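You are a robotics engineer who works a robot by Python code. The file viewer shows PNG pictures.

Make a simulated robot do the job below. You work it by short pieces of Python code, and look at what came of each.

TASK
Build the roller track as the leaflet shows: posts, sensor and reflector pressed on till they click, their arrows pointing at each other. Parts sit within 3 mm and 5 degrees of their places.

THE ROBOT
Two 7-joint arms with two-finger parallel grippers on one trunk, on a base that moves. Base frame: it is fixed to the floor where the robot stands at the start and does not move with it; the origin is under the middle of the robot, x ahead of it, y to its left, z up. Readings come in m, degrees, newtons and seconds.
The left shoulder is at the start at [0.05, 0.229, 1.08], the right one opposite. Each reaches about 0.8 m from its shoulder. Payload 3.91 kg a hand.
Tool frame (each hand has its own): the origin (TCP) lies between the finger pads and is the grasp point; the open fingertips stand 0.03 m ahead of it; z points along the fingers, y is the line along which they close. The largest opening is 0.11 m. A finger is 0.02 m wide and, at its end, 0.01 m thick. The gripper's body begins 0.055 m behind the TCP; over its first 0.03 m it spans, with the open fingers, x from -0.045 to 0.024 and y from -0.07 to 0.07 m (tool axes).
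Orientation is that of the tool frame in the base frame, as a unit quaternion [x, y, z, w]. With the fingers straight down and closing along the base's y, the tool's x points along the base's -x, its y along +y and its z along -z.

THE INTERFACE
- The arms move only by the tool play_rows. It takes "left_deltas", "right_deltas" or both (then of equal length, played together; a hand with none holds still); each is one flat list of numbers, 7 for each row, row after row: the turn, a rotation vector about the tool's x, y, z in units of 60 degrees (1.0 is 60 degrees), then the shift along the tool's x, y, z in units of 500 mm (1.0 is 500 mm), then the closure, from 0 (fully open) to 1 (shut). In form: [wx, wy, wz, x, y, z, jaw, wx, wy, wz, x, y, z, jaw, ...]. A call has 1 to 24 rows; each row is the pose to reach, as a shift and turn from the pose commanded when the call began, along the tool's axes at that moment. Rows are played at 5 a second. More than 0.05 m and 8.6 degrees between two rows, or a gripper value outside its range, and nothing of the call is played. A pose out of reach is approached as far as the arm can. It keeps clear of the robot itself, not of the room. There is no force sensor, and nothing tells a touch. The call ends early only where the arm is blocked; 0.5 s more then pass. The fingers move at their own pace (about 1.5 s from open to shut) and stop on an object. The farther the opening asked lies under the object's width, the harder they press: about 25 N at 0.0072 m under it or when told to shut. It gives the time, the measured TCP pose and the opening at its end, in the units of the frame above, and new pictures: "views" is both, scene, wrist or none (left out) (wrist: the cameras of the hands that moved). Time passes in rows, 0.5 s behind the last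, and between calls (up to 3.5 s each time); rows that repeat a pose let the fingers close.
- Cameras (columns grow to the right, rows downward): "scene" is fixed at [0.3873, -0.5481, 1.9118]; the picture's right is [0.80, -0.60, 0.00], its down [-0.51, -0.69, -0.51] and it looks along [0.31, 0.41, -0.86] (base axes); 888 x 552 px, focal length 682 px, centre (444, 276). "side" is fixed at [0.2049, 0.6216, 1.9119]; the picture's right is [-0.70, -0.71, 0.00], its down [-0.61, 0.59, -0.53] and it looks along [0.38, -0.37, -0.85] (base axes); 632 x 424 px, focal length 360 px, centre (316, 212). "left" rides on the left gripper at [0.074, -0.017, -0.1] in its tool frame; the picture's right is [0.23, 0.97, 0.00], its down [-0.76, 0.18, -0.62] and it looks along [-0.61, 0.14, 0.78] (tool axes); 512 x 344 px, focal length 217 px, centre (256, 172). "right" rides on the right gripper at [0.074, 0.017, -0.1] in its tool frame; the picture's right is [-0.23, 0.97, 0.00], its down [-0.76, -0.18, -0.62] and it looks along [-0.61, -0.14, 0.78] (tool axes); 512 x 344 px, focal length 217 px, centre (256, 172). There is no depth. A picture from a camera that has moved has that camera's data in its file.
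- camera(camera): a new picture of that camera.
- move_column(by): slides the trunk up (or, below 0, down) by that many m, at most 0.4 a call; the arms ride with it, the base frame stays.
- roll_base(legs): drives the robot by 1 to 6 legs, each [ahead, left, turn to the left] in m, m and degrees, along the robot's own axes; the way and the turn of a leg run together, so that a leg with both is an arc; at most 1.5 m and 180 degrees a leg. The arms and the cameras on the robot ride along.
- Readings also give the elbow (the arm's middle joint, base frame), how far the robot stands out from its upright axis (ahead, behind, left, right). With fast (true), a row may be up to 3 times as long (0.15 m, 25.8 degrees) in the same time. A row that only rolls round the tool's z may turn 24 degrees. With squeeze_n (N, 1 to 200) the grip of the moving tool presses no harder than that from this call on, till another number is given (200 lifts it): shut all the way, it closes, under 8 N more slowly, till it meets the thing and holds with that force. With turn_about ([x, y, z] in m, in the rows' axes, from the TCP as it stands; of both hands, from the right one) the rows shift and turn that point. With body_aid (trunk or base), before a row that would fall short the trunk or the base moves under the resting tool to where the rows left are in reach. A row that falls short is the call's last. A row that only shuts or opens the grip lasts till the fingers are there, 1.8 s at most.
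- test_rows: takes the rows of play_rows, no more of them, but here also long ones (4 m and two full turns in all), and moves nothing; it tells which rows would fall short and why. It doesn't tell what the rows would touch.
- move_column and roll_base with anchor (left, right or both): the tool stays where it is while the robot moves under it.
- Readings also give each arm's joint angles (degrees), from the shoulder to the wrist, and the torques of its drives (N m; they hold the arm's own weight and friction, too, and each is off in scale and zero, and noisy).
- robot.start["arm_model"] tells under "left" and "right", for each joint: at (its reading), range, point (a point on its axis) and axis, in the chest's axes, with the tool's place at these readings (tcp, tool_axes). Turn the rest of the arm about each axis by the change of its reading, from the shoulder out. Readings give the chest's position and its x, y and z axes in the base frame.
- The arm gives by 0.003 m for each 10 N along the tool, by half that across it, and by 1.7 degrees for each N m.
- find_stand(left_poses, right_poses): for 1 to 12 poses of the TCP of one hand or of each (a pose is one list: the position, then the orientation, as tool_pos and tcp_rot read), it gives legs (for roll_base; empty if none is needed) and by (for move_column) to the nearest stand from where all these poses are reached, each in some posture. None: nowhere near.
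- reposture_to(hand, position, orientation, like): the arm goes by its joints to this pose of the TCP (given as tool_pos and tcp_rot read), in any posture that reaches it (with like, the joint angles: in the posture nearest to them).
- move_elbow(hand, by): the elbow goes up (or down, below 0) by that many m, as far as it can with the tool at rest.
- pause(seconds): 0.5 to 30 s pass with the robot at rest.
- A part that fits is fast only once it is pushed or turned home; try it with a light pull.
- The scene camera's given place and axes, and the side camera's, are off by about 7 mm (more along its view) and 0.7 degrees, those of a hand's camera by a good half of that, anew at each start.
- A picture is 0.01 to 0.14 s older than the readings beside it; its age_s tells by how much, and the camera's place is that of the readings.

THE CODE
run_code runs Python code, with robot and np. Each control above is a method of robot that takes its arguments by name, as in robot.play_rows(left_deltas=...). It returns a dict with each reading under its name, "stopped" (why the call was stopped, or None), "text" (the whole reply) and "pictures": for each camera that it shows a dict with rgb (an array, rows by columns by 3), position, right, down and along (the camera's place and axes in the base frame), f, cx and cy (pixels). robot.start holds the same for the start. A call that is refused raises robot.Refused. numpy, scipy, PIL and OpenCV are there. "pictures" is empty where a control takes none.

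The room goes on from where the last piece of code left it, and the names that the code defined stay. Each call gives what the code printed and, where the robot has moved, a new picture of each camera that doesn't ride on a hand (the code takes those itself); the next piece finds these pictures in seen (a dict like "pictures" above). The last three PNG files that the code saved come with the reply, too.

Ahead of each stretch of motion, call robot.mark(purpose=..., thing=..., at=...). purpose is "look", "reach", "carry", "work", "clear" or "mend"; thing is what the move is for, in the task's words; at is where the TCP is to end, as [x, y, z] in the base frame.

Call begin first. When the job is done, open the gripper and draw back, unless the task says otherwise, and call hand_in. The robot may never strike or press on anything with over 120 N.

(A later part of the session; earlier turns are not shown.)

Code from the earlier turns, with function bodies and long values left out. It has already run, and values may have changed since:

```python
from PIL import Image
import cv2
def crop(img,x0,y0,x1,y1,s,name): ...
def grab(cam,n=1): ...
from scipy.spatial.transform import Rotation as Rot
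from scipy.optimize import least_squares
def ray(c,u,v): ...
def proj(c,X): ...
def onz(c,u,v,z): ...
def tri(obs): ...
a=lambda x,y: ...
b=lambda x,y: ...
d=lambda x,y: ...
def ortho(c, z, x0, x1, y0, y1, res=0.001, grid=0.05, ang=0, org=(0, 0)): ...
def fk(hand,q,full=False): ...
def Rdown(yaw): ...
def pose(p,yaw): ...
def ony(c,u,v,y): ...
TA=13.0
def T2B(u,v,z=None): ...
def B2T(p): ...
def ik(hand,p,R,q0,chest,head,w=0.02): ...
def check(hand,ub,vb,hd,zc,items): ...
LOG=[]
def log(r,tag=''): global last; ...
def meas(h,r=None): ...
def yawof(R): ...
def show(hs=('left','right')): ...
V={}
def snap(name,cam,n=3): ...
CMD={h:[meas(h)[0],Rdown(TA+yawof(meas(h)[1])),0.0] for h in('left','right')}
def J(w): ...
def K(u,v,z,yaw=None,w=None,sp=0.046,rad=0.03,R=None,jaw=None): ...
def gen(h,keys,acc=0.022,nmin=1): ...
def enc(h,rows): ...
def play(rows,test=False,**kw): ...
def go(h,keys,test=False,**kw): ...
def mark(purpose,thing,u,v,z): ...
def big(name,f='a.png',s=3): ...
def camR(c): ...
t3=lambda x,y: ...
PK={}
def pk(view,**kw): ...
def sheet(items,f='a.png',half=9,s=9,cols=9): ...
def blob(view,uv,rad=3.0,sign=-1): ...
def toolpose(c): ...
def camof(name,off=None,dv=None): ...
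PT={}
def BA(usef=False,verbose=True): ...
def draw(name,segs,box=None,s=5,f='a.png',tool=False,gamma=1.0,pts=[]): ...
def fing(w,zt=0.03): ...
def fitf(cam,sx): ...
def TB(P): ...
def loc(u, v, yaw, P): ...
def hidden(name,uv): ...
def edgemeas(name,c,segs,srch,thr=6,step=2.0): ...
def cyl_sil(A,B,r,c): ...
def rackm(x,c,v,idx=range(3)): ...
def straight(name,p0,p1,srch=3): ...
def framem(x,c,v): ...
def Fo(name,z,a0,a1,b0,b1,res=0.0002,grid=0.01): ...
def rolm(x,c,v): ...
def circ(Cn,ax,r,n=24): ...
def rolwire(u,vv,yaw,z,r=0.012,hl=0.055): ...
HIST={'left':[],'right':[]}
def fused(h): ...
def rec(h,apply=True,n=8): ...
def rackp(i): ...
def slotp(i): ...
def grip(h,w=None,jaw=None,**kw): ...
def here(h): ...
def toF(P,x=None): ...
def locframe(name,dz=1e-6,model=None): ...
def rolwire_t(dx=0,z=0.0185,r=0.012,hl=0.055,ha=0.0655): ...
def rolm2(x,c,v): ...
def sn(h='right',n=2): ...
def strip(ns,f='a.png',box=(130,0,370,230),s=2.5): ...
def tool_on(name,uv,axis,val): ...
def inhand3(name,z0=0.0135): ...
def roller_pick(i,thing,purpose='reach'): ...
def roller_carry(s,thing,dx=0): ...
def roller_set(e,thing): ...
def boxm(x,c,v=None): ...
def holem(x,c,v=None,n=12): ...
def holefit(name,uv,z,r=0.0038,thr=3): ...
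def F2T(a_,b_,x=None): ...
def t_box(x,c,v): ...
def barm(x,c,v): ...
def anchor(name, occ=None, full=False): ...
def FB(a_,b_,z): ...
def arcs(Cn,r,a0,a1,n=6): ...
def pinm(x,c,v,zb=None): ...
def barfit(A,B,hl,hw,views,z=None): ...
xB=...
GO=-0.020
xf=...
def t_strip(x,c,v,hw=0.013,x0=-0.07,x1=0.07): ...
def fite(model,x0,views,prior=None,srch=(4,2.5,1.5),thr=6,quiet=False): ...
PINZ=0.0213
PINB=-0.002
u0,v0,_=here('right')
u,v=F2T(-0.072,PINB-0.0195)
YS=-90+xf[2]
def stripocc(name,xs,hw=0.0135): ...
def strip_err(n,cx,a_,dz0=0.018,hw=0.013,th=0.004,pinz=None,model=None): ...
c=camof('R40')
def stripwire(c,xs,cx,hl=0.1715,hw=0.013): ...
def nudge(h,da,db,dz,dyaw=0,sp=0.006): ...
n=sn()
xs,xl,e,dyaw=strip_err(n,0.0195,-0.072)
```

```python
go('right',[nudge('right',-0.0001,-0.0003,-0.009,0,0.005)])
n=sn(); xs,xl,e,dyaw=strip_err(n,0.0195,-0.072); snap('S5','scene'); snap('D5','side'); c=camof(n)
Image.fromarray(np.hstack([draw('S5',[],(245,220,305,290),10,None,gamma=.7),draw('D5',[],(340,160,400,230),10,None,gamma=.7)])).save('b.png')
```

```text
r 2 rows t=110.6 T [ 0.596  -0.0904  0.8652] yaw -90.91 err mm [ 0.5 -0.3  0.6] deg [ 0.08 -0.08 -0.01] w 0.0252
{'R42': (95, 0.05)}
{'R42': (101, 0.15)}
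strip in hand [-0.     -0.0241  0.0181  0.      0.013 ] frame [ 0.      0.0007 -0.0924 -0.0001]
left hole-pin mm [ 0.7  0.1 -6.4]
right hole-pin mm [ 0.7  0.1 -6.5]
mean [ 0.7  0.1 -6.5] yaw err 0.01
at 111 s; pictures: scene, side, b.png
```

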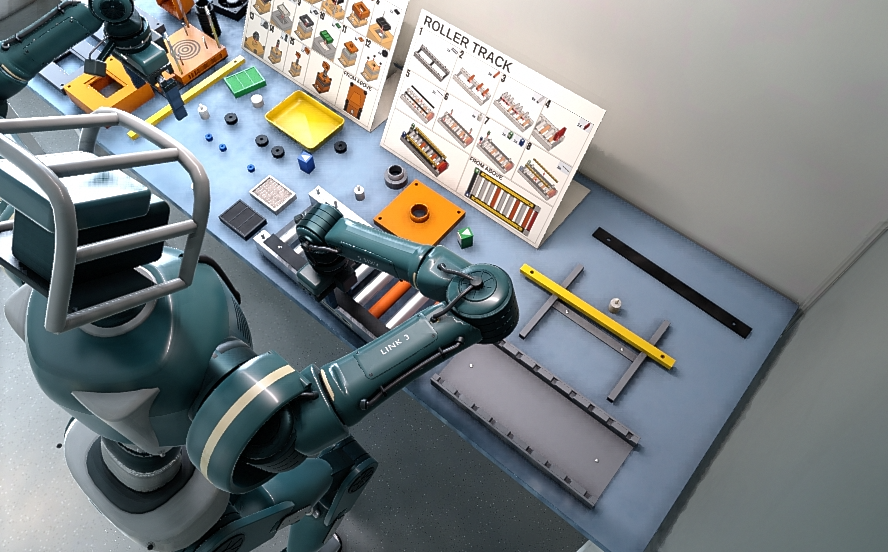

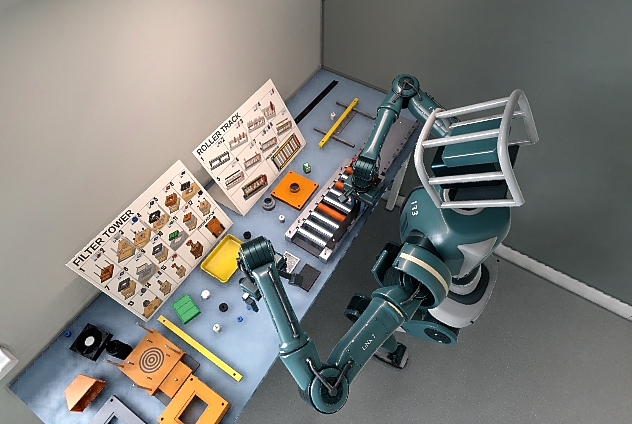

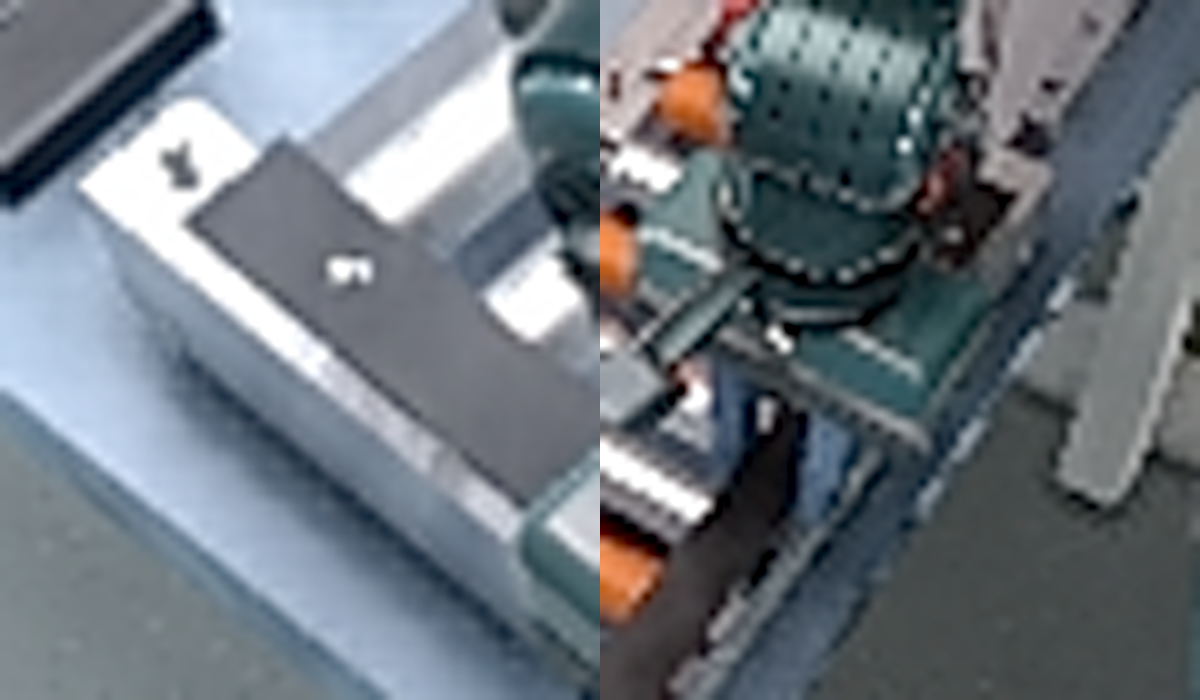

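```python
go('right',[nudge('right',-0.0003,0,-0.009,0,0.007)])
u0,v0,z0=here('right'); mark('clear','black strip',u0,v0,0.92)
grip('right',w=0.034); n=sn()
go('right',[K(u0,v0,0.89,sp=0.03,rad=0.02),K(u0+0.05,v0-0.06,0.93,w=0.046)])
n2=sn(); print(n,n2); big(n2)
print('table edge',B2T(onz(camof('S0'),420,395,0.7845)),[B2T(onz(camof('R0'),*p,0.7845)) for p in[(5,65),(180,5)]])
def base_leg(u,v,hd):
    ch=np.array(last['chest position'])[:2]; ax=np.array(last['chest axes'])[0]; h0=np.degrees(np.arctan2(ax[1],ax[0])); th=TA+hd-h0
    dd=T2B(u,v)-ch; a_=np.radians(h0+th/2); k=1/np.sinc(np.radians(th)/2/np.pi)
    return [float(k*(np.cos(a_)*dd[0]+np.sin(a_)*dd[1])),float(k*(-np.sin(a_)*dd[0]+np.cos(a_)*dd[1])),float(th)]
print(last['stands out'],base_leg(0.36,-0.20,22))
gB=B2T(loc(1.0512,-0.5163,-1.35,[0,GO,0])); print(gB)
check('right',.36,-.20,22,1.08,[('stripB',gB[0],gB[1],.81,-91.3),('stripBup',gB[0],gB[1],.9,-91.3),('far',.738,-.092,.86,-90),('postR',.931,-.469,.82,-180),('postR',.931,-.469,.82,-90),('pinFR',.736,-.213,.87,-180),('pinFR',.736,-.213,.87,-90)])
```

```text
r 2 rows t=111.4 T [ 0.595  -0.0901  0.8569] yaw -90.91 err mm [-0.3  0.1  1.3] deg [-0.01 -0.15 -0.01] w 0.0252
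r 1 rows t=112.3 T [ 0.595  -0.0901  0.8568] yaw -90.91 err mm [-0.3  0.1  1.2] deg [-0.01 -0.15 -0.01] w 0.0342
r 4 rows t=113.8 T [ 0.6446 -0.1514  0.9287] yaw -90.91 err mm [-0.7 -1.2 -1.3] deg [ 0.34 -0.03 -0.01] w 0.046
R43 R44
table edge [ 0.5672 -0.3067  0.7845] [array([ 0.5674, -0.7163,  0.7845]), array([ 0.5597, -0.3473,  0.7845])]
[0.423, 0.295, 0.595, 0.455] [0.05145839513963089, -0.16306761381551851, 22.150531175040456]
[ 1.0507 -0.5363  0.    ]
stripB       [ 81.  57. -92.  43. -86.  80. -81.] err 0.0000 elbow [ 0.76 -0.56  1.05]
stripBup     [ 94.  59. -96.  46. -87.  90. -80.] err 0.0000 elbow [ 0.75 -0.56  1.09]
far          [  94.   23. -100.  108.  -89.   81.   16.] err 0.0000 elbow [ 0.8  -0.38  1.1 ]
postR        [ 81.  77. -92.  93. -93.  79.  38.] err 0.0000 elbow [ 0.69 -0.64  1.07]
postR        [ 82.  77. -92.  93. -92.  79. -52.] err 0.0000 elbow [ 0.69 -0.64  1.07]
pinFR        [ 94.  47. -99. 128. -91.  84. 102.] err 0.0000 elbow [ 0.78 -0.51  1.09]
pinFR        [ 94.  47. -99. 128. -91.  84.  12.] err 0.0000 elbow [ 0.78 -0.51  1.09]
at 114 s; pictures: scene, side, a.png
```

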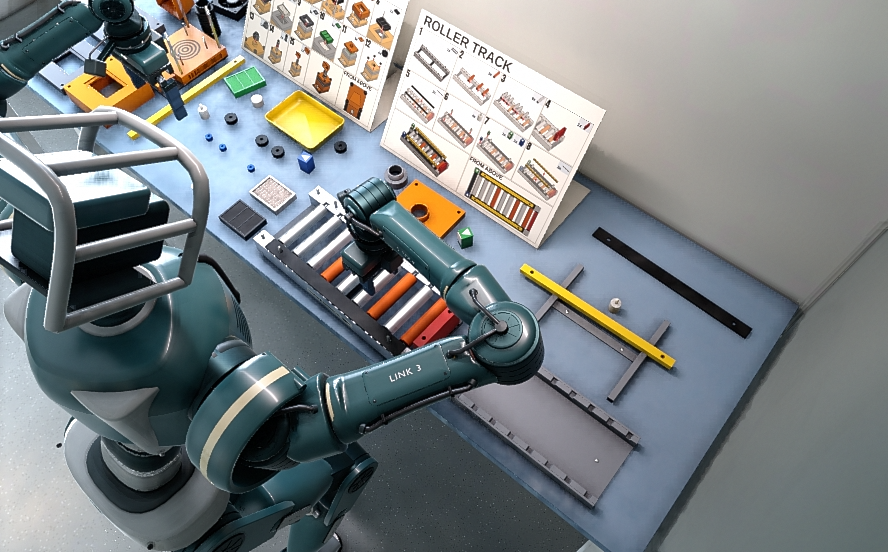

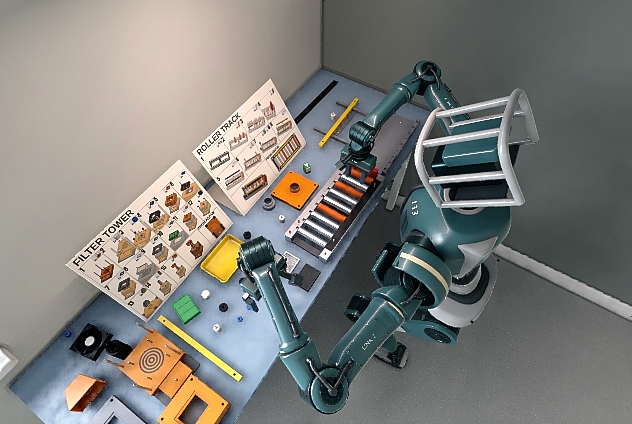

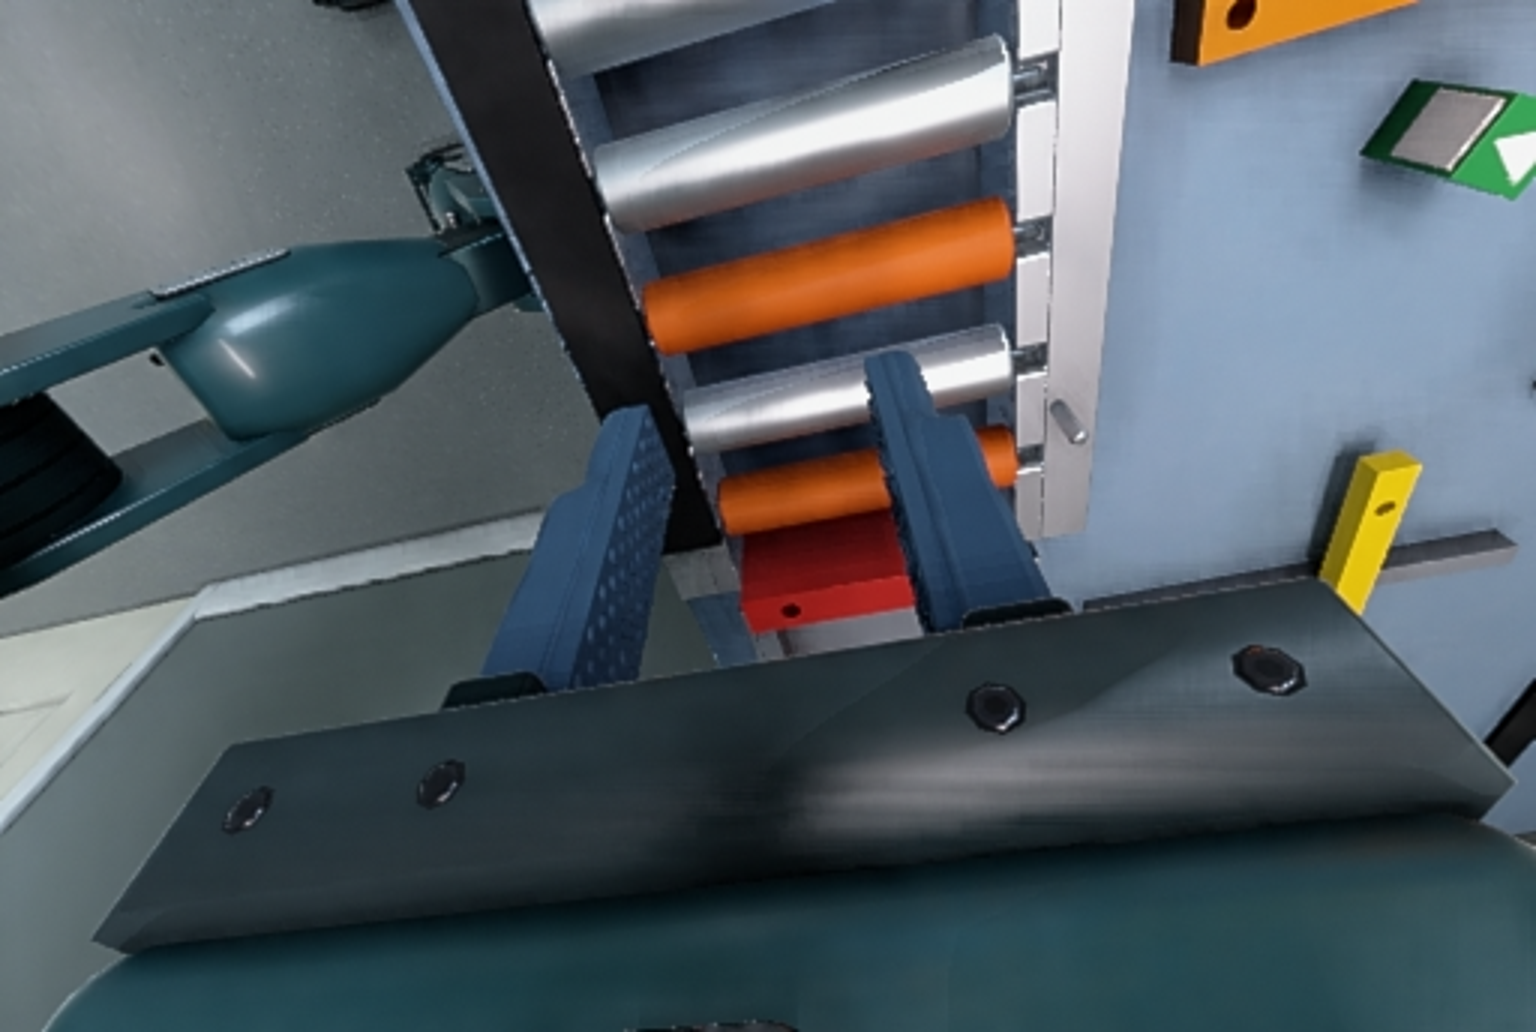

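```python
for p in[(583,178),(700,246),(798,304)]: print('far edge',B2T(onz(camof('S0'),*p,0.7845)))
print('right edge',B2T(onz(camof('S0'),645,548,0.7845)))
for p in[(259,43),(1181,553)]: pass
print('leaflet tr',B2T(tri([(camof('S0'),370+1181/5,553/5),(camof('D0'),*d(771,100))])[0]),'br',B2T(onz(camof('S0'),370+835/5,1246/5,0.7845)),'back',B2T(onz(camof('S0'),370+1101/5,952/5,0.7845)))
for p in[(231,745),(1310,578),(1512,785),(95,938)]: print(tool_on('R44',t3(*p),0,0.024))
print('corner line',[B2T(tri([(camof('S0'),798,304),(camof('D0'),*d(950,60))])[0])])
Image.fromarray(np.hstack([draw('S0',[],(700,200,888,400),4,None),draw('D0',[],(270,20,370,120),8,None)])).save('a.png')
```

```text
far edge [ 1.1541 -0.2468  0.7845]
far edge [ 1.1629 -0.5213  0.7845]
far edge [ 1.1673 -0.7277  0.7845]
right edge [ 0.6068 -0.7394  0.7845]
leaflet tr [ 1.0938 -0.2794  1.0492] br [ 0.9455 -0.2803  0.7845] back [ 1.1365 -0.277   0.7845]
[ 0.024  -0.0527 -0.0617]
[ 0.024   0.0537 -0.0613]
[ 0.024   0.0542 -0.0799]
[ 0.024  -0.0526 -0.08  ]
corner line [array([ 1.155 , -0.7262,  0.7989])]
at 114 s; pictures: a.png
```

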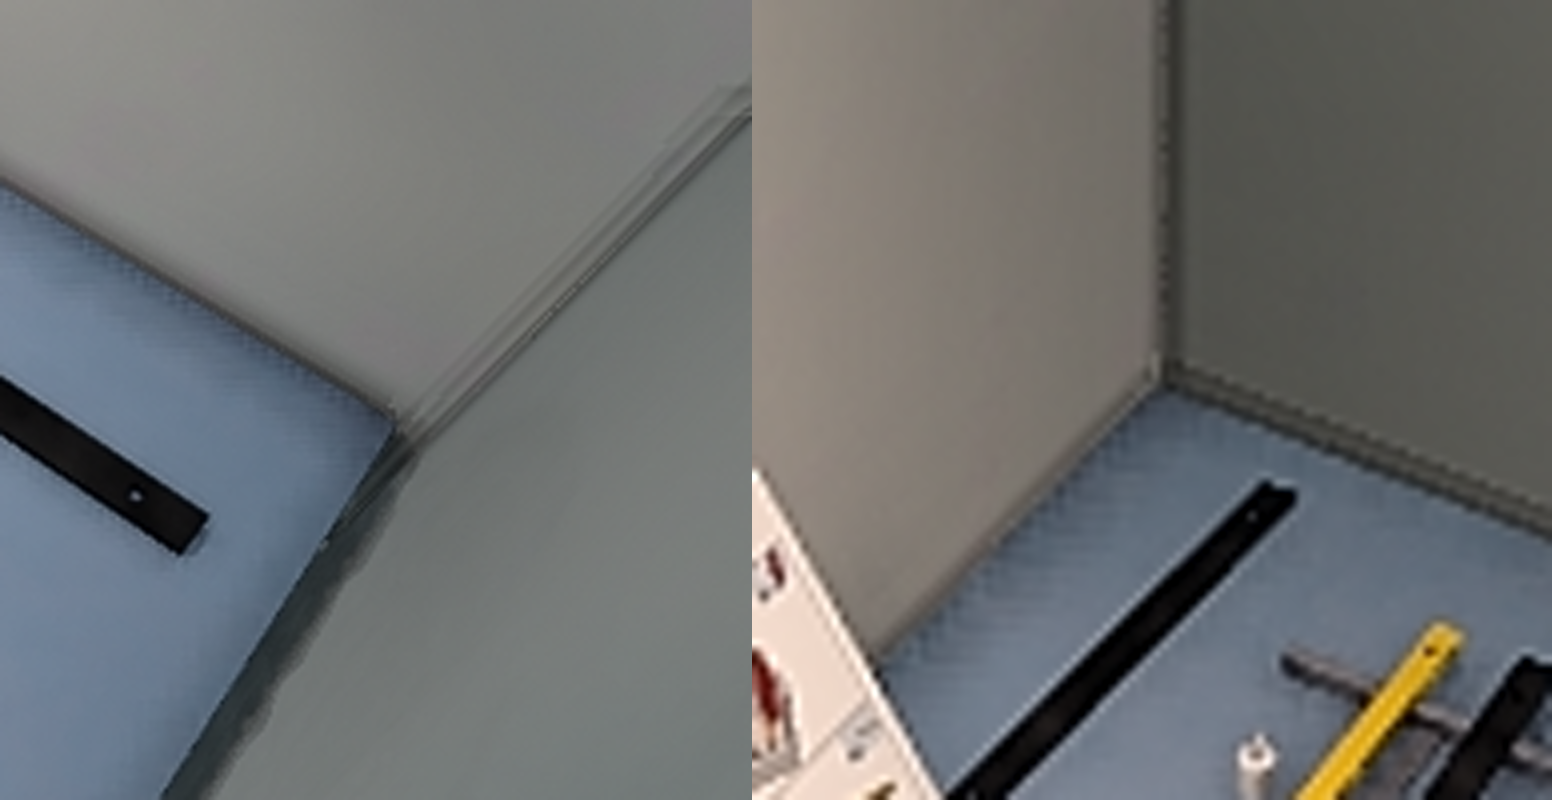

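```python
def roll(u,v,hd):
    before={h:(meas(h),[CMD[h][0].copy(),CMD[h][1]]) for h in CMD}
    r=log(robot.roll_base(legs=[base_leg(u,v,hd)]),'base')
    ax=np.array(last['chest axes'])[0]; print('stopped',r['stopped'],'chest',B2T(last['chest position']),np.degrees(np.arctan2(ax[1],ax[0]))-TA)
    for h in CMD:
        (p0,R0),(pc,Rc)=before[h]; p1,R1=fused(h); dR=Rot.from_euler('z',yawof(R1)-yawof(R0),degrees=True)
        CMD[h][0]=p1+0.5*dR.apply(pc-p0); CMD[h][1]=dR*Rc; HIST[h]=[[CMD[h][0].copy(),CMD[h][1],p1,R1]]
    show()
mark('reach','second black strip',gB[0],gB[1],0.81)
roll(0.36,-0.20,22)
keys=[K(0.87,-0.42,0.925,rad=0.1),K(gB[0],gB[1],0.885,-91.35,rad=0.02),K(gB[0],gB[1],0.862,sp=0.02)]
go('right',keys,test=True)
```

```text
stopped None chest [ 0.361  -0.199   1.0838] 22.323876135929538
left T [0.5189 0.3106 1.0408] yaw 22.38 tilt [0. 0.] w 0.1102 q [115.1, 84.2, -88.4, 112.4, 103.3, -113.4, 31.1] elb [0.24 0.33 1.11]
right T [ 0.7362 -0.1517  0.93  ] yaw -68.44 tilt [-0.01  0.16] w 0.046 q [105.7, 35.5, -100.3, 119.2, -79.3, 82.7, -7.3] elb [ 0.79 -0.45  1.15]
t 115.9 stopped None
14 rows every row is in reach
at 116 s; pictures: scene, side
```

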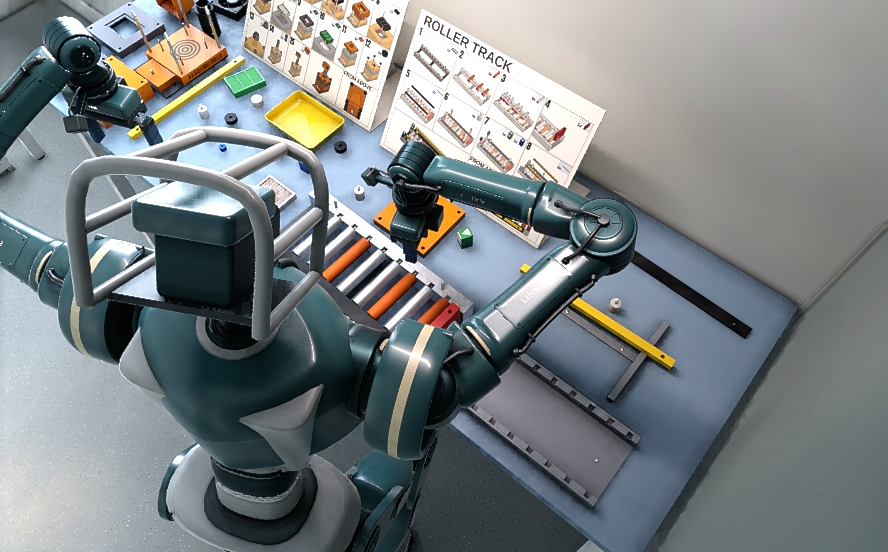

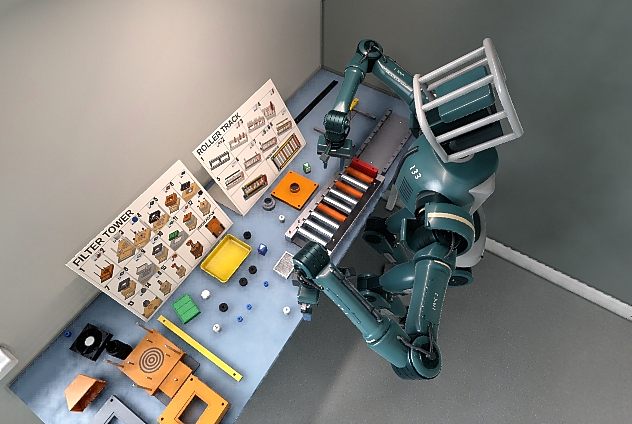

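```python
nB0=sn(); snap('L3','left')
go('right',keys); rec('right'); n=sn(); print(nB0,n); show(['right'])
draw(n,list(boxm(xB,None)),s=3,gamma=0.7); big('L3','b.png',2)
```

```text
r 14 rows t=119.4 T [ 1.0514 -0.5371  0.8583] yaw -91.55 err mm [ 0.7 -0.8 -3.7] deg [ 0.18  0.14 -0.2 ] w 0.046
 fused err mm [ 1.2 -1.3 -4.4] deg [ 0.15  0.15 -0.19] corr [ 0.4 -1.  -3.6] [ 0.22  0.13 -0.04]
R45 R46
right T [ 1.0514 -0.5371  0.8583] yaw -91.55 tilt [-0.14  0.18] w 0.046 q [93.8, 58.6, -107.3, 45.5, -78.5, 81.6, -80.4] elb [ 0.75 -0.56  1.09]
t 119.4 stopped None
at 119 s; pictures: scene, side, a.png, b.png
```

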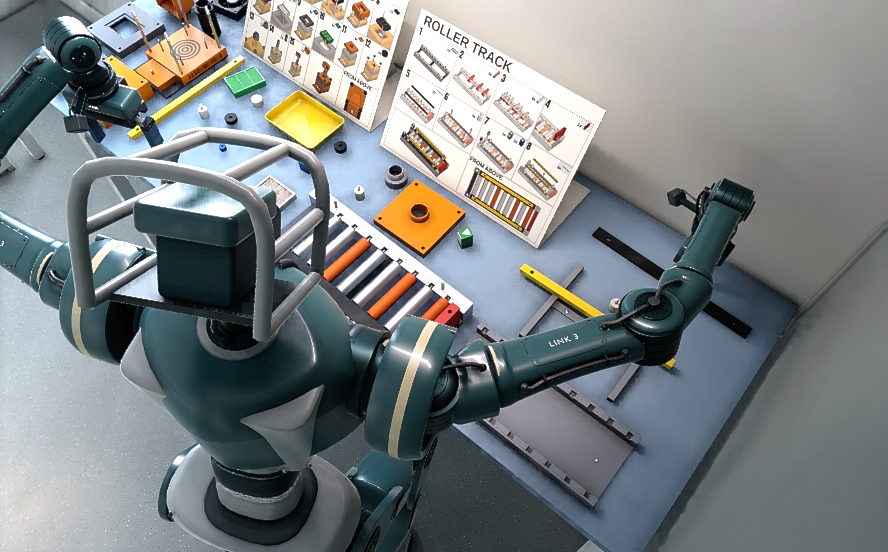

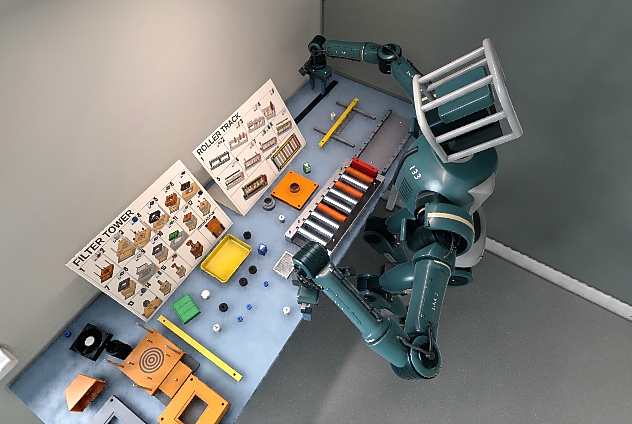

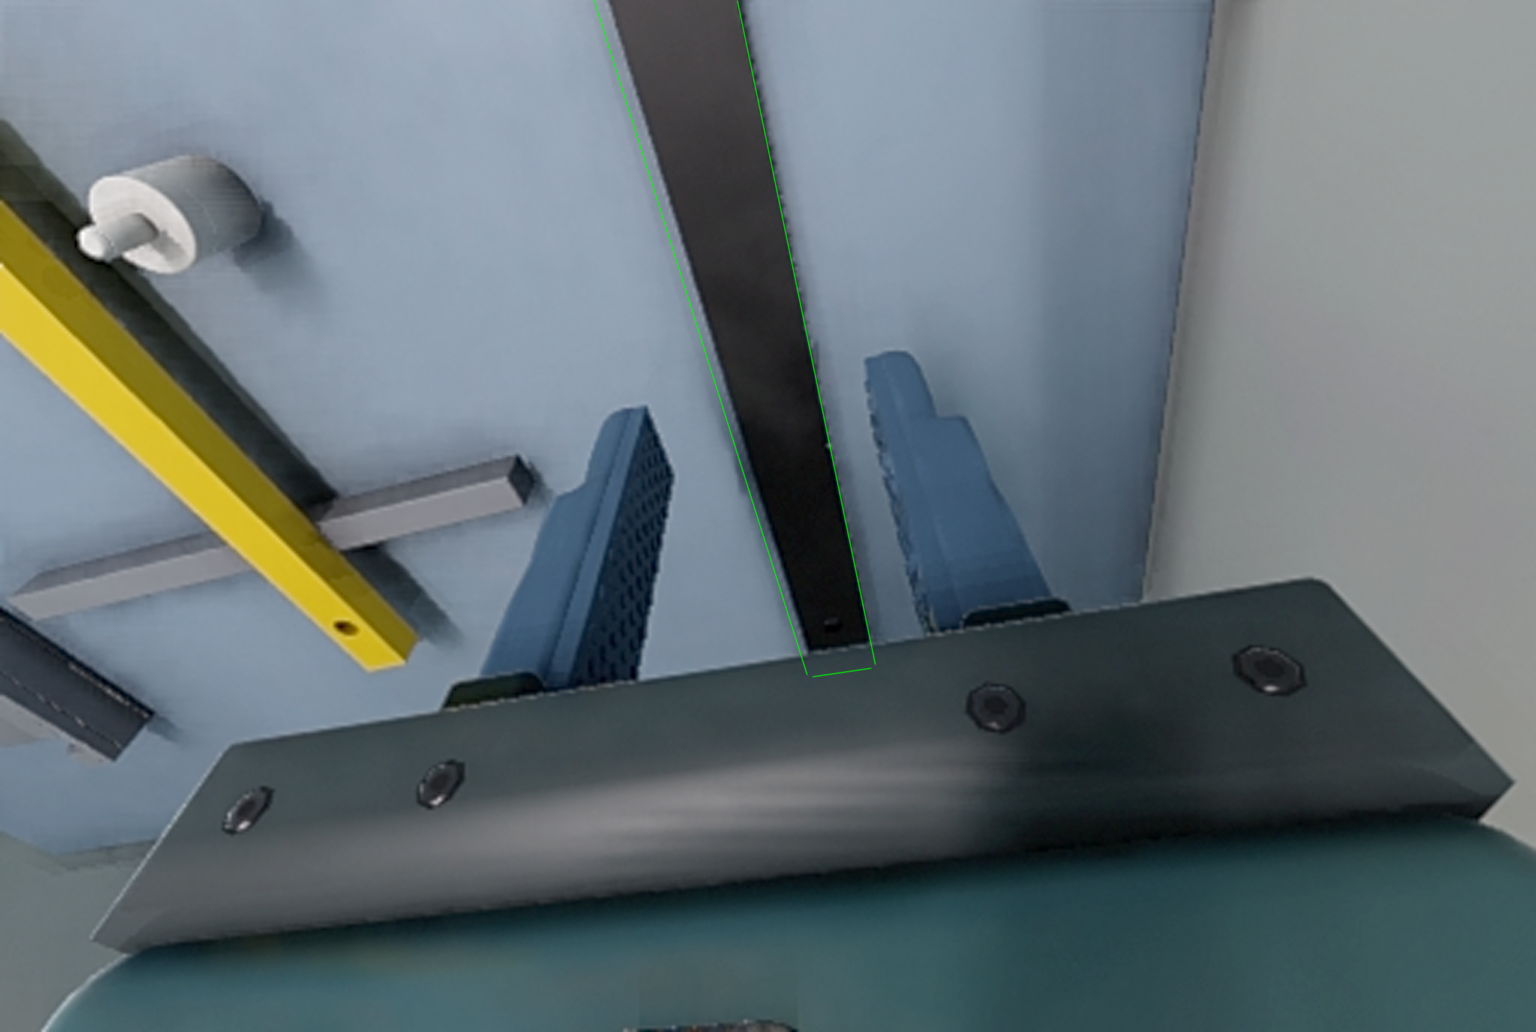

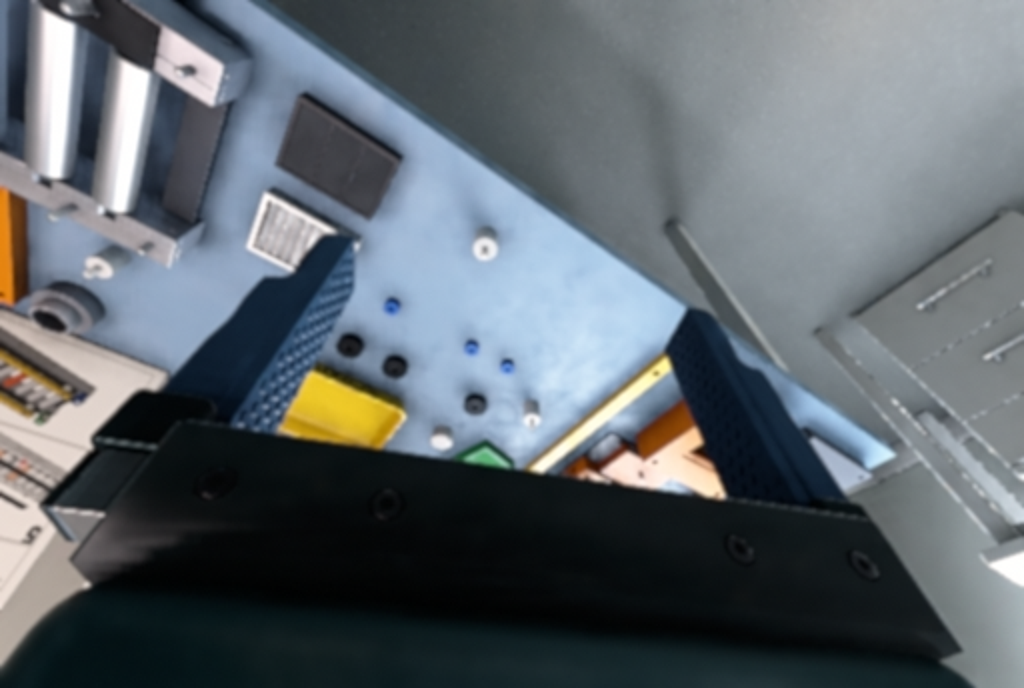

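```python
for t,r in LOG[-14:]: print(r['clock'],B2T(r['chest position']),np.array(r['chest axes'])[2][:2],B2T(r['right_tool_pos']),B2T(r['left_tool_pos']))
q,x=holefit('R46',t3(345,627),0.8105); PK[('R46','yB')]=q
pk('R46',pR=t3(92,243),fB=t3(831,626)); pk('R1',fB=(320+871/6,1181/6))
PK.pop(('S0','pR'))
it=[(v,k,PK[(v,k)],None) for v,k in[('R46','yB'),('R46','pR'),('R46','fB'),('R1','fB'),('S0','fB'),('S0','fA'),('R0','fA')]]
sheet(it,'a.png',half=10,s=10,cols=7)
```

```text
98.4 [ 0.2802 -0.0497  1.0836] [ 0.0001 -0.0001] [ 0.6643 -0.2624  0.8888] [0.6215 0.3601 1.0406]
99.4 [ 0.2799 -0.0496  1.0838] [-0.0002 -0.0001] [ 0.6631 -0.2625  0.8652] [0.6213 0.3602 1.0407]
100.0 [ 0.28   -0.0496  1.0836] [-0.0001  0.    ] [ 0.6634 -0.2614  0.8616] [0.6213 0.3604 1.0405]
103.5 [ 0.2801 -0.0496  1.0834] [0. 0.] [ 0.8277 -0.4717  0.8672] [0.6215 0.3602 1.0406]
104.7 [ 0.2801 -0.0496  1.0841] [0. 0.] [ 0.8283 -0.4713  0.8205] [0.6215 0.3602 1.0405]
105.5 [ 0.2801 -0.0496  1.0841] [0. 0.] [ 0.8282 -0.4714  0.8207] [0.6215 0.3602 1.0406]
109.3 [ 0.2805 -0.05    1.083 ] [0.0001 0.    ] [ 0.5931 -0.0929  0.8746] [0.6215 0.3602 1.0406]
109.8 [ 0.2806 -0.0499  1.083 ] [0.0001 0.0002] [ 0.5954 -0.0891  0.8743] [0.6215 0.3604 1.0405]
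110.6 [ 0.2804 -0.0501  1.083 ] [-0.0001 -0.0001] [ 0.596  -0.0904  0.8652] [0.6214 0.3603 1.0407]
111.4 [ 0.279  -0.0506  1.0844] [-0.0001 -0.0001] [ 0.595  -0.0901  0.8569] [0.6214 0.3603 1.0405]
112.3 [ 0.2791 -0.0506  1.0844] [0. 0.] [ 0.595  -0.0901  0.8568] [0.6215 0.3602 1.0406]
113.8 [ 0.2791 -0.0506  1.0844] [0. 0.] [ 0.6446 -0.1514  0.9287] [0.6215 0.3602 1.0406]
115.9 [ 0.361  -0.199   1.0838] [-0.0004  0.0002] [ 0.7362 -0.1517  0.93  ] [0.5189 0.3106 1.0408]
119.4 [ 0.3612 -0.201   1.0829] [0. 0.] [ 1.0514 -0.5371  0.8583] [0.5193 0.3102 1.0409]
at 119 s; pictures: a.png
```

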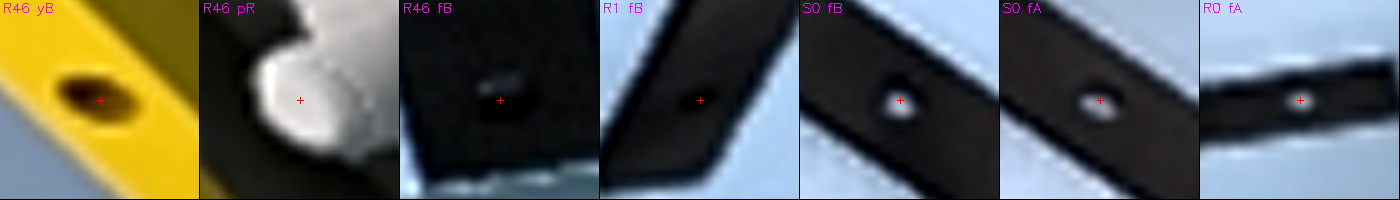

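```python
PK[('R46','fB')]+=[0,-.3]; PK[('S0','fB')]+=[.2,-.3]; PK[('S0','fA')]+=[.2,-.2]; PK[('R46','pR')]+=[-1.0,.3]
BA(verbose=False)
for k in['fA','fB','pR','yA','yB']: print(k,B2T(PT[k]))
c=camof('R46'); print(B2T(c['tp']),[c['tR'].T@(PT[k]-c['tp']) for k in('fA','fB')])
xs=fite(lambda x,c,v:t_strip(x,c,v,x0=-0.11),[0,0,.069,0,.013],['R46'],prior=[.002,1,.004,1e-6,1e-6],srch=(4,2,1.5)); print(xs)
print(tool_on('R46',PK[('R46','fB')],2,xs[2]))
def postm(x,c,v=None):
    u,vv,z0,Hh,r,Hp=x; A=TB([u,vv,z0]);B=TB([u,vv,z0+Hh]); w=c['position']-A; th=np.arctan2(w[1],w[0])
    return cyl_sil(A,B,r,c)+arcs(A,r,th-1.3,th+1.3)+arcs(B,r,th-2.2,th+2.2,12)+cyl_sil(B+[0,0,.002],B+[0,0,Hp-.002],.003,c)+arcs(B+[0,0,Hp],.002,th+np.pi-1,th+np.pi+1,4)
p=B2T(PT['pR']); xp=fite(postm,[p[0],p[1],0.7855,0.023,0.01,0.0135],['R37','R38','R46','R1'],prior=[.002,.002,.004,.004,.002,.004],srch=(4,2.5,1.5),thr=4); print(xp)
Image.fromarray(np.hstack([draw('R38',postm(xp,camof('R38')),(385,80,465,150),9,None),draw('R46',postm(xp,camof('R46')),(15,35,95,105),9,None)])).save('a.png')
```

```text
scene [ 4.7  4.3 -0.7] [-0.07 -0.21  0.02] sd [2.9 2.3 3.3] [0.11 0.15 0.08]
side [3.5 1.7 0.2] [ 0.15 -0.2   0.39] sd [5.7 4.1 5. ] [0.19 0.3  0.1 ]
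left [ 3.3 -4.2  0.4] [ 0.29 -0.02  0.09] sd [1.4 1.4 2.7] [0.13 0.19 0.11]
right [-1.7  0.5 -0.4] [-0.17 -0.39  0.07] sd [0.4 0.4 2.7] [0.07 0.09 0.07]
D0 rms 0.14 [] 
L0 rms 0.26 [('w1', [0.2, 0.7]), ('cFOL', [-0.7, -0.5])] [-0.2 -0.1 -0. ]
L1 rms 0.15 [] [0.2 0.1 0. ]
R0 rms 0.19 [] [ 0.1  0.1 -0.1]
R1 rms 0.18 [] [ 0.  0. -0.]
R2 rms 0.11 [] [-0.3  0.  -0.1]
R3 rms 0.12 [] [-0.1 -0.   0.3]
R32 rms 0.10 [] [ 0.1 -0.2  0.1]
R33 rms 0.04 [] [0.3 0.1 0. ]
R37 rms 0.10 [] [0.8 0.4 0.3]
R38 rms 0.07 [] [-0.4 -0.3 -0.4]
R39 rms 0.07 [] [-0.4 -0.3 -0.3]
R46 rms 0.12 [] [0.  0.3 0.1]
S0 rms 0.15 [] 
fA [ 1.0546 -0.3767  0.7884]
fB [ 1.0474 -0.6559  0.7892]
pR [ 0.9304 -0.469   0.8222]
yA [ 0.8816 -0.3119  0.8103]
yB [ 0.8913 -0.5915  0.8101]
[ 1.0521 -0.5373  0.8577] [array([ 0.1604, -0.0017,  0.0698]), array([-0.1188, -0.0012,  0.0683])]
{'R46': (156, 0.25)}
[-0.0003  0.0934  0.0669  0.      0.013 ]
[-0.117  -0.0012  0.0669]
{'R37': (70, 0.24), 'R38': (85, 0.12), 'R46': (80, 0.12), 'R1': (45, 0.13)}
[ 0.9302 -0.4695  0.7842  0.0237  0.01    0.0143]
at 119 s; pictures: a.png
```

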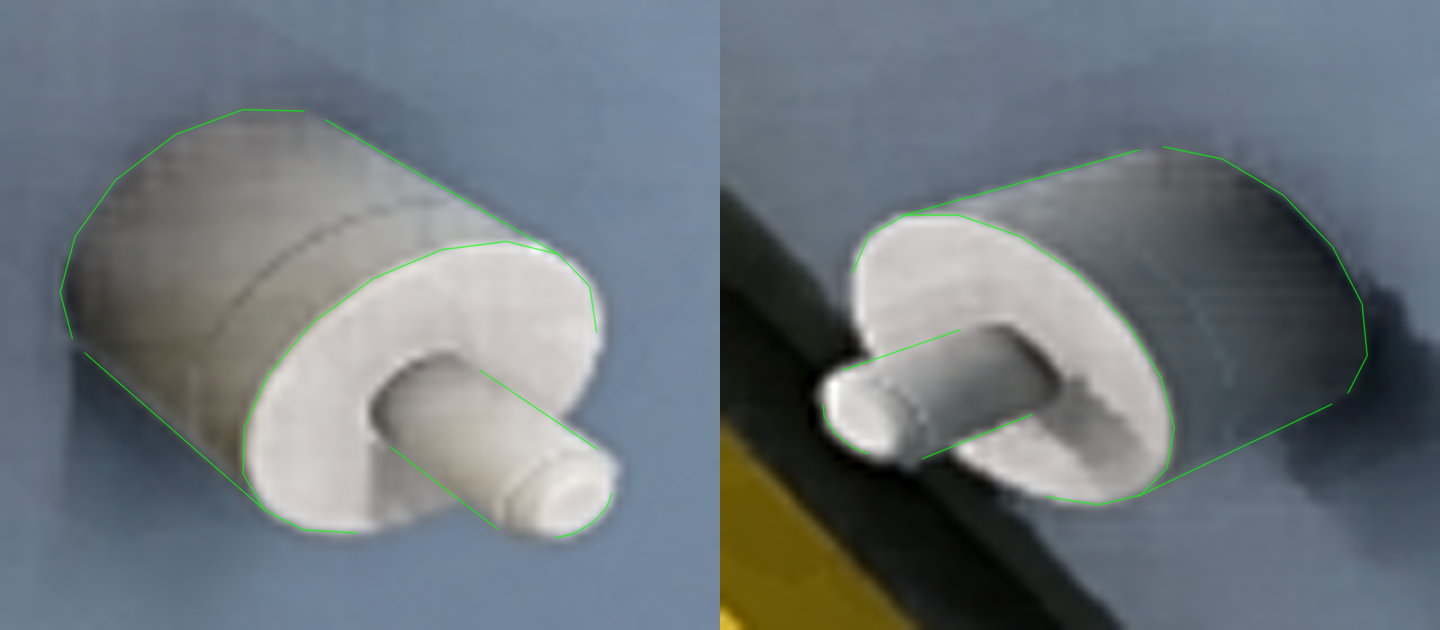

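```python
u,v,z=here('right'); print(u,v,z)
go('right',[K(u-0.0005,v,z-0.038,sp=0.02,rad=0.004),K(u-0.0005,v,z-0.0488,sp=0.005)])
n=sn(); c=camof(n); print(B2T(c['tp']))
xs=fite(t_strip,[0,0,.022,0,.013],[n],prior=[.002,1,.004,1e-6,1e-6],srch=(4,2,1.5)); print(xs)
def viewshift(n,model,x0,prior=(.002,.002,.003),thr=4):
    # shift of a known thing in this view = minus the error of the view's place
    return fite(lambda x,c,v:np.array(model(x0,c,v))+TB(x),[0,0,0],[n],prior=prior,srch=(4,2.5,1.5),thr=thr)
sh=viewshift(n,postm,xp); print('post shift',sh,'tcp',B2T(c['tp'])-sh)
draw(n,postm(xp,c),s=3,gamma=.7);
```

```text
1.0510826661023174 -0.5372618572106227 0.8583898996930369
r 4 rows t=120.5 T [ 1.053  -0.5368  0.8101] yaw -91.56 err mm [2.4 0.4 0.5] deg [ 0.05  0.08 -0.16] w 0.046
[ 1.0525 -0.5366  0.8099]
{'R47': (119, 0.14)}
[0.0004 0.0335 0.0167 0.     0.013 ]
{'R47': (34, 0.12)}
post shift [-0.0005 -0.0005 -0.001 ] tcp [ 1.053  -0.5362  0.8109]
at 121 s; pictures: scene, side, a.png
```

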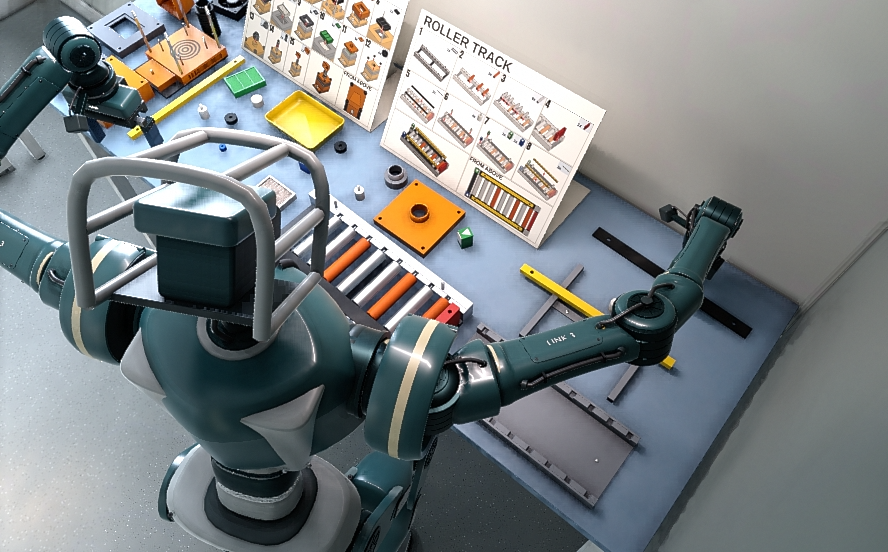

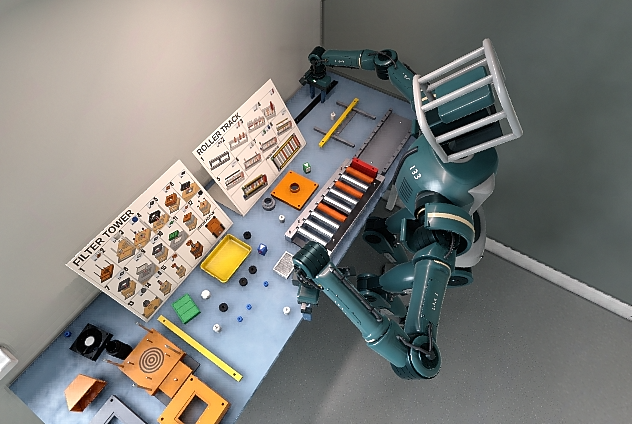

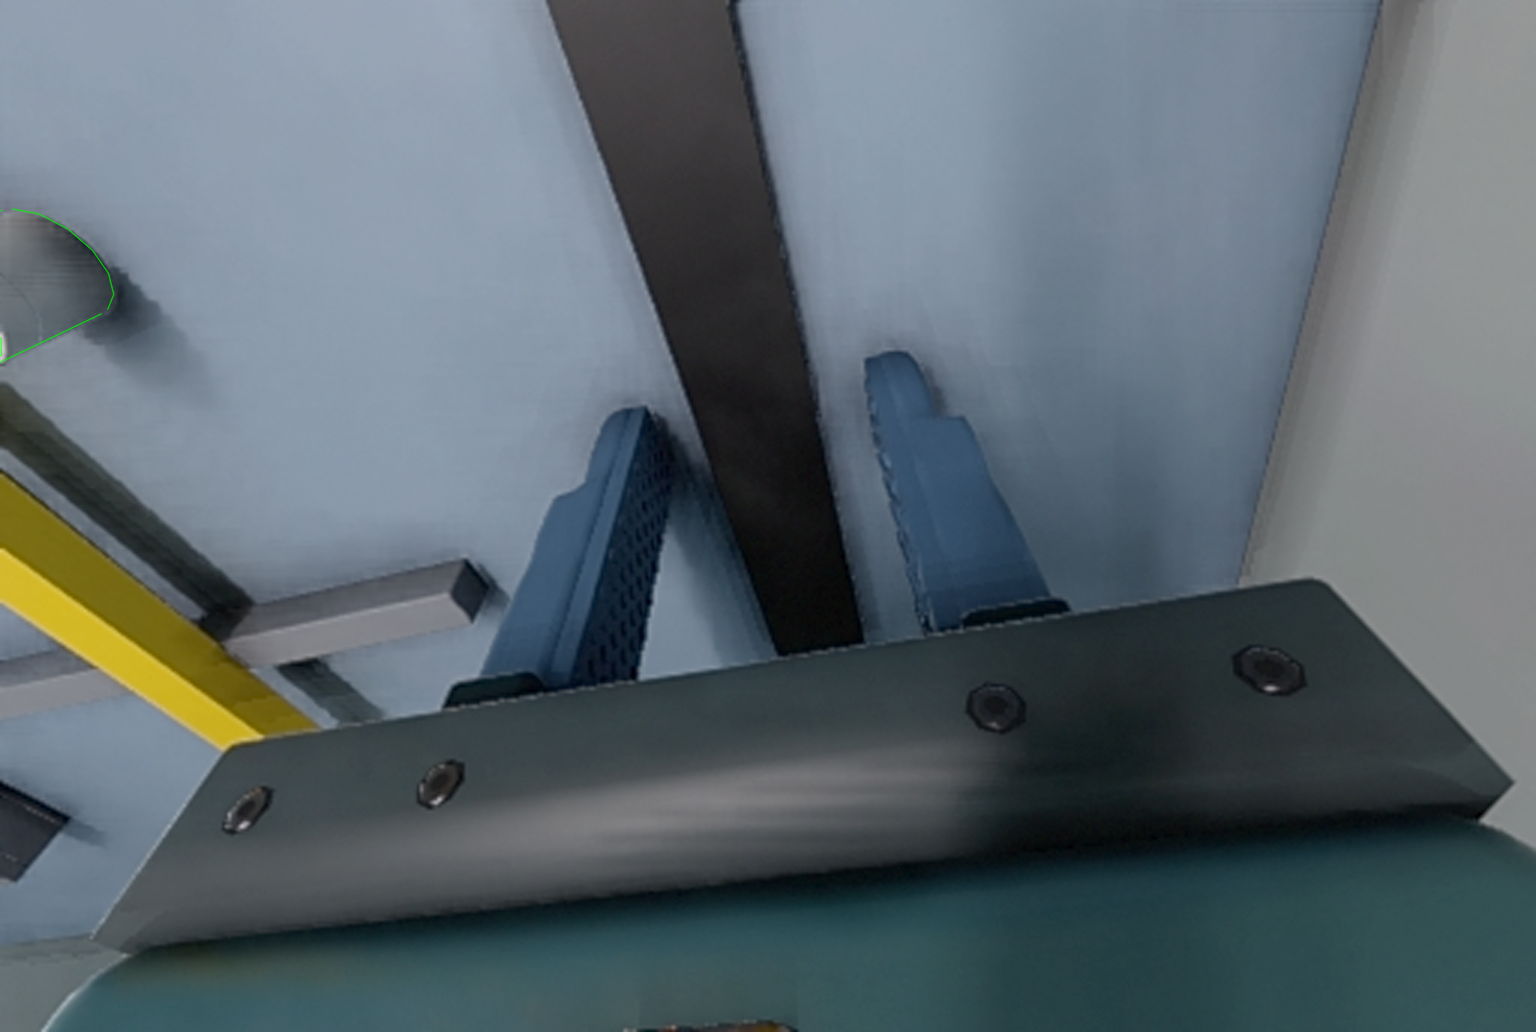

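```python
def relpose(n0,n1,box_list,zfun):
    # small motion of the hand between two views, from tracked points of known height
    g0=cv2.cvtColor(V[n0]['rgb'],cv2.COLOR_RGB2GRAY); g1=cv2.cvtColor(V[n1]['rgb'],cv2.COLOR_RGB2GRAY)
    p0=np.float32(box_list).reshape(-1,1,2); p1,st,_=cv2.calcOpticalFlowPyrLK(g0,g1,p0,None,winSize=(15,15),maxLevel=1)
    return (p1-p0)[:,0]
u,v,z=here('right')
go('right',[K(u-0.001,v,z-0.0016,sp=0.004)])
n1=sn(); print(relpose('R47',n1,[(155,190),(160,203),(35,100),(20,275),(75,205)],None))
grip('right',jaw=1.0); n2=sn(); print(n1,n2,relpose('R47',n2,[(155,190),(160,203),(35,100),(20,275),(75,205)],None))
for n in(n1,n2):
    sh=viewshift(n,postm,xp); print('tcp',B2T(camof(n)['tp'])-sh,B2T(camof(n)['tp']))
strip([n1,n2],box=(150,0,380,240),s=3)
```

```text
r 1 rows t=121.0 T [ 1.0504 -0.5354  0.8096] yaw -91.55 err mm [0.8 1.9 1.6] deg [-0.15 -0.22 -0.16] w 0.0453
[[ 0.5146  0.6674]
 [ 0.4817 -0.0107]
 [ 0.4298  0.3833]
 [-0.7827  1.2419]
 [ 0.0987  0.4131]]
r 1 rows t=121.7 T [ 1.0515 -0.5374  0.8104] yaw -91.39 err mm [ 1.9 -0.1  2.4] deg [-0.15 -0.22 -0.  ] w 0.0252
R48 R49 [[ 0.7432 -0.4897]
 [ 0.8069 -0.7958]
 [ 0.2647 -1.8566]
 [-1.7498  0.5294]
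 [-0.2669 -0.5592]]
{'R48': (36, 0.12)}
tcp [ 1.0519 -0.5361  0.8105] [ 1.0503 -0.5362  0.8101]
{'R49': (37, 0.1)}
tcp [ 1.0514 -0.5367  0.811 ] [ 1.0511 -0.5374  0.8099]
at 122 s; pictures: scene, side, a.png
```

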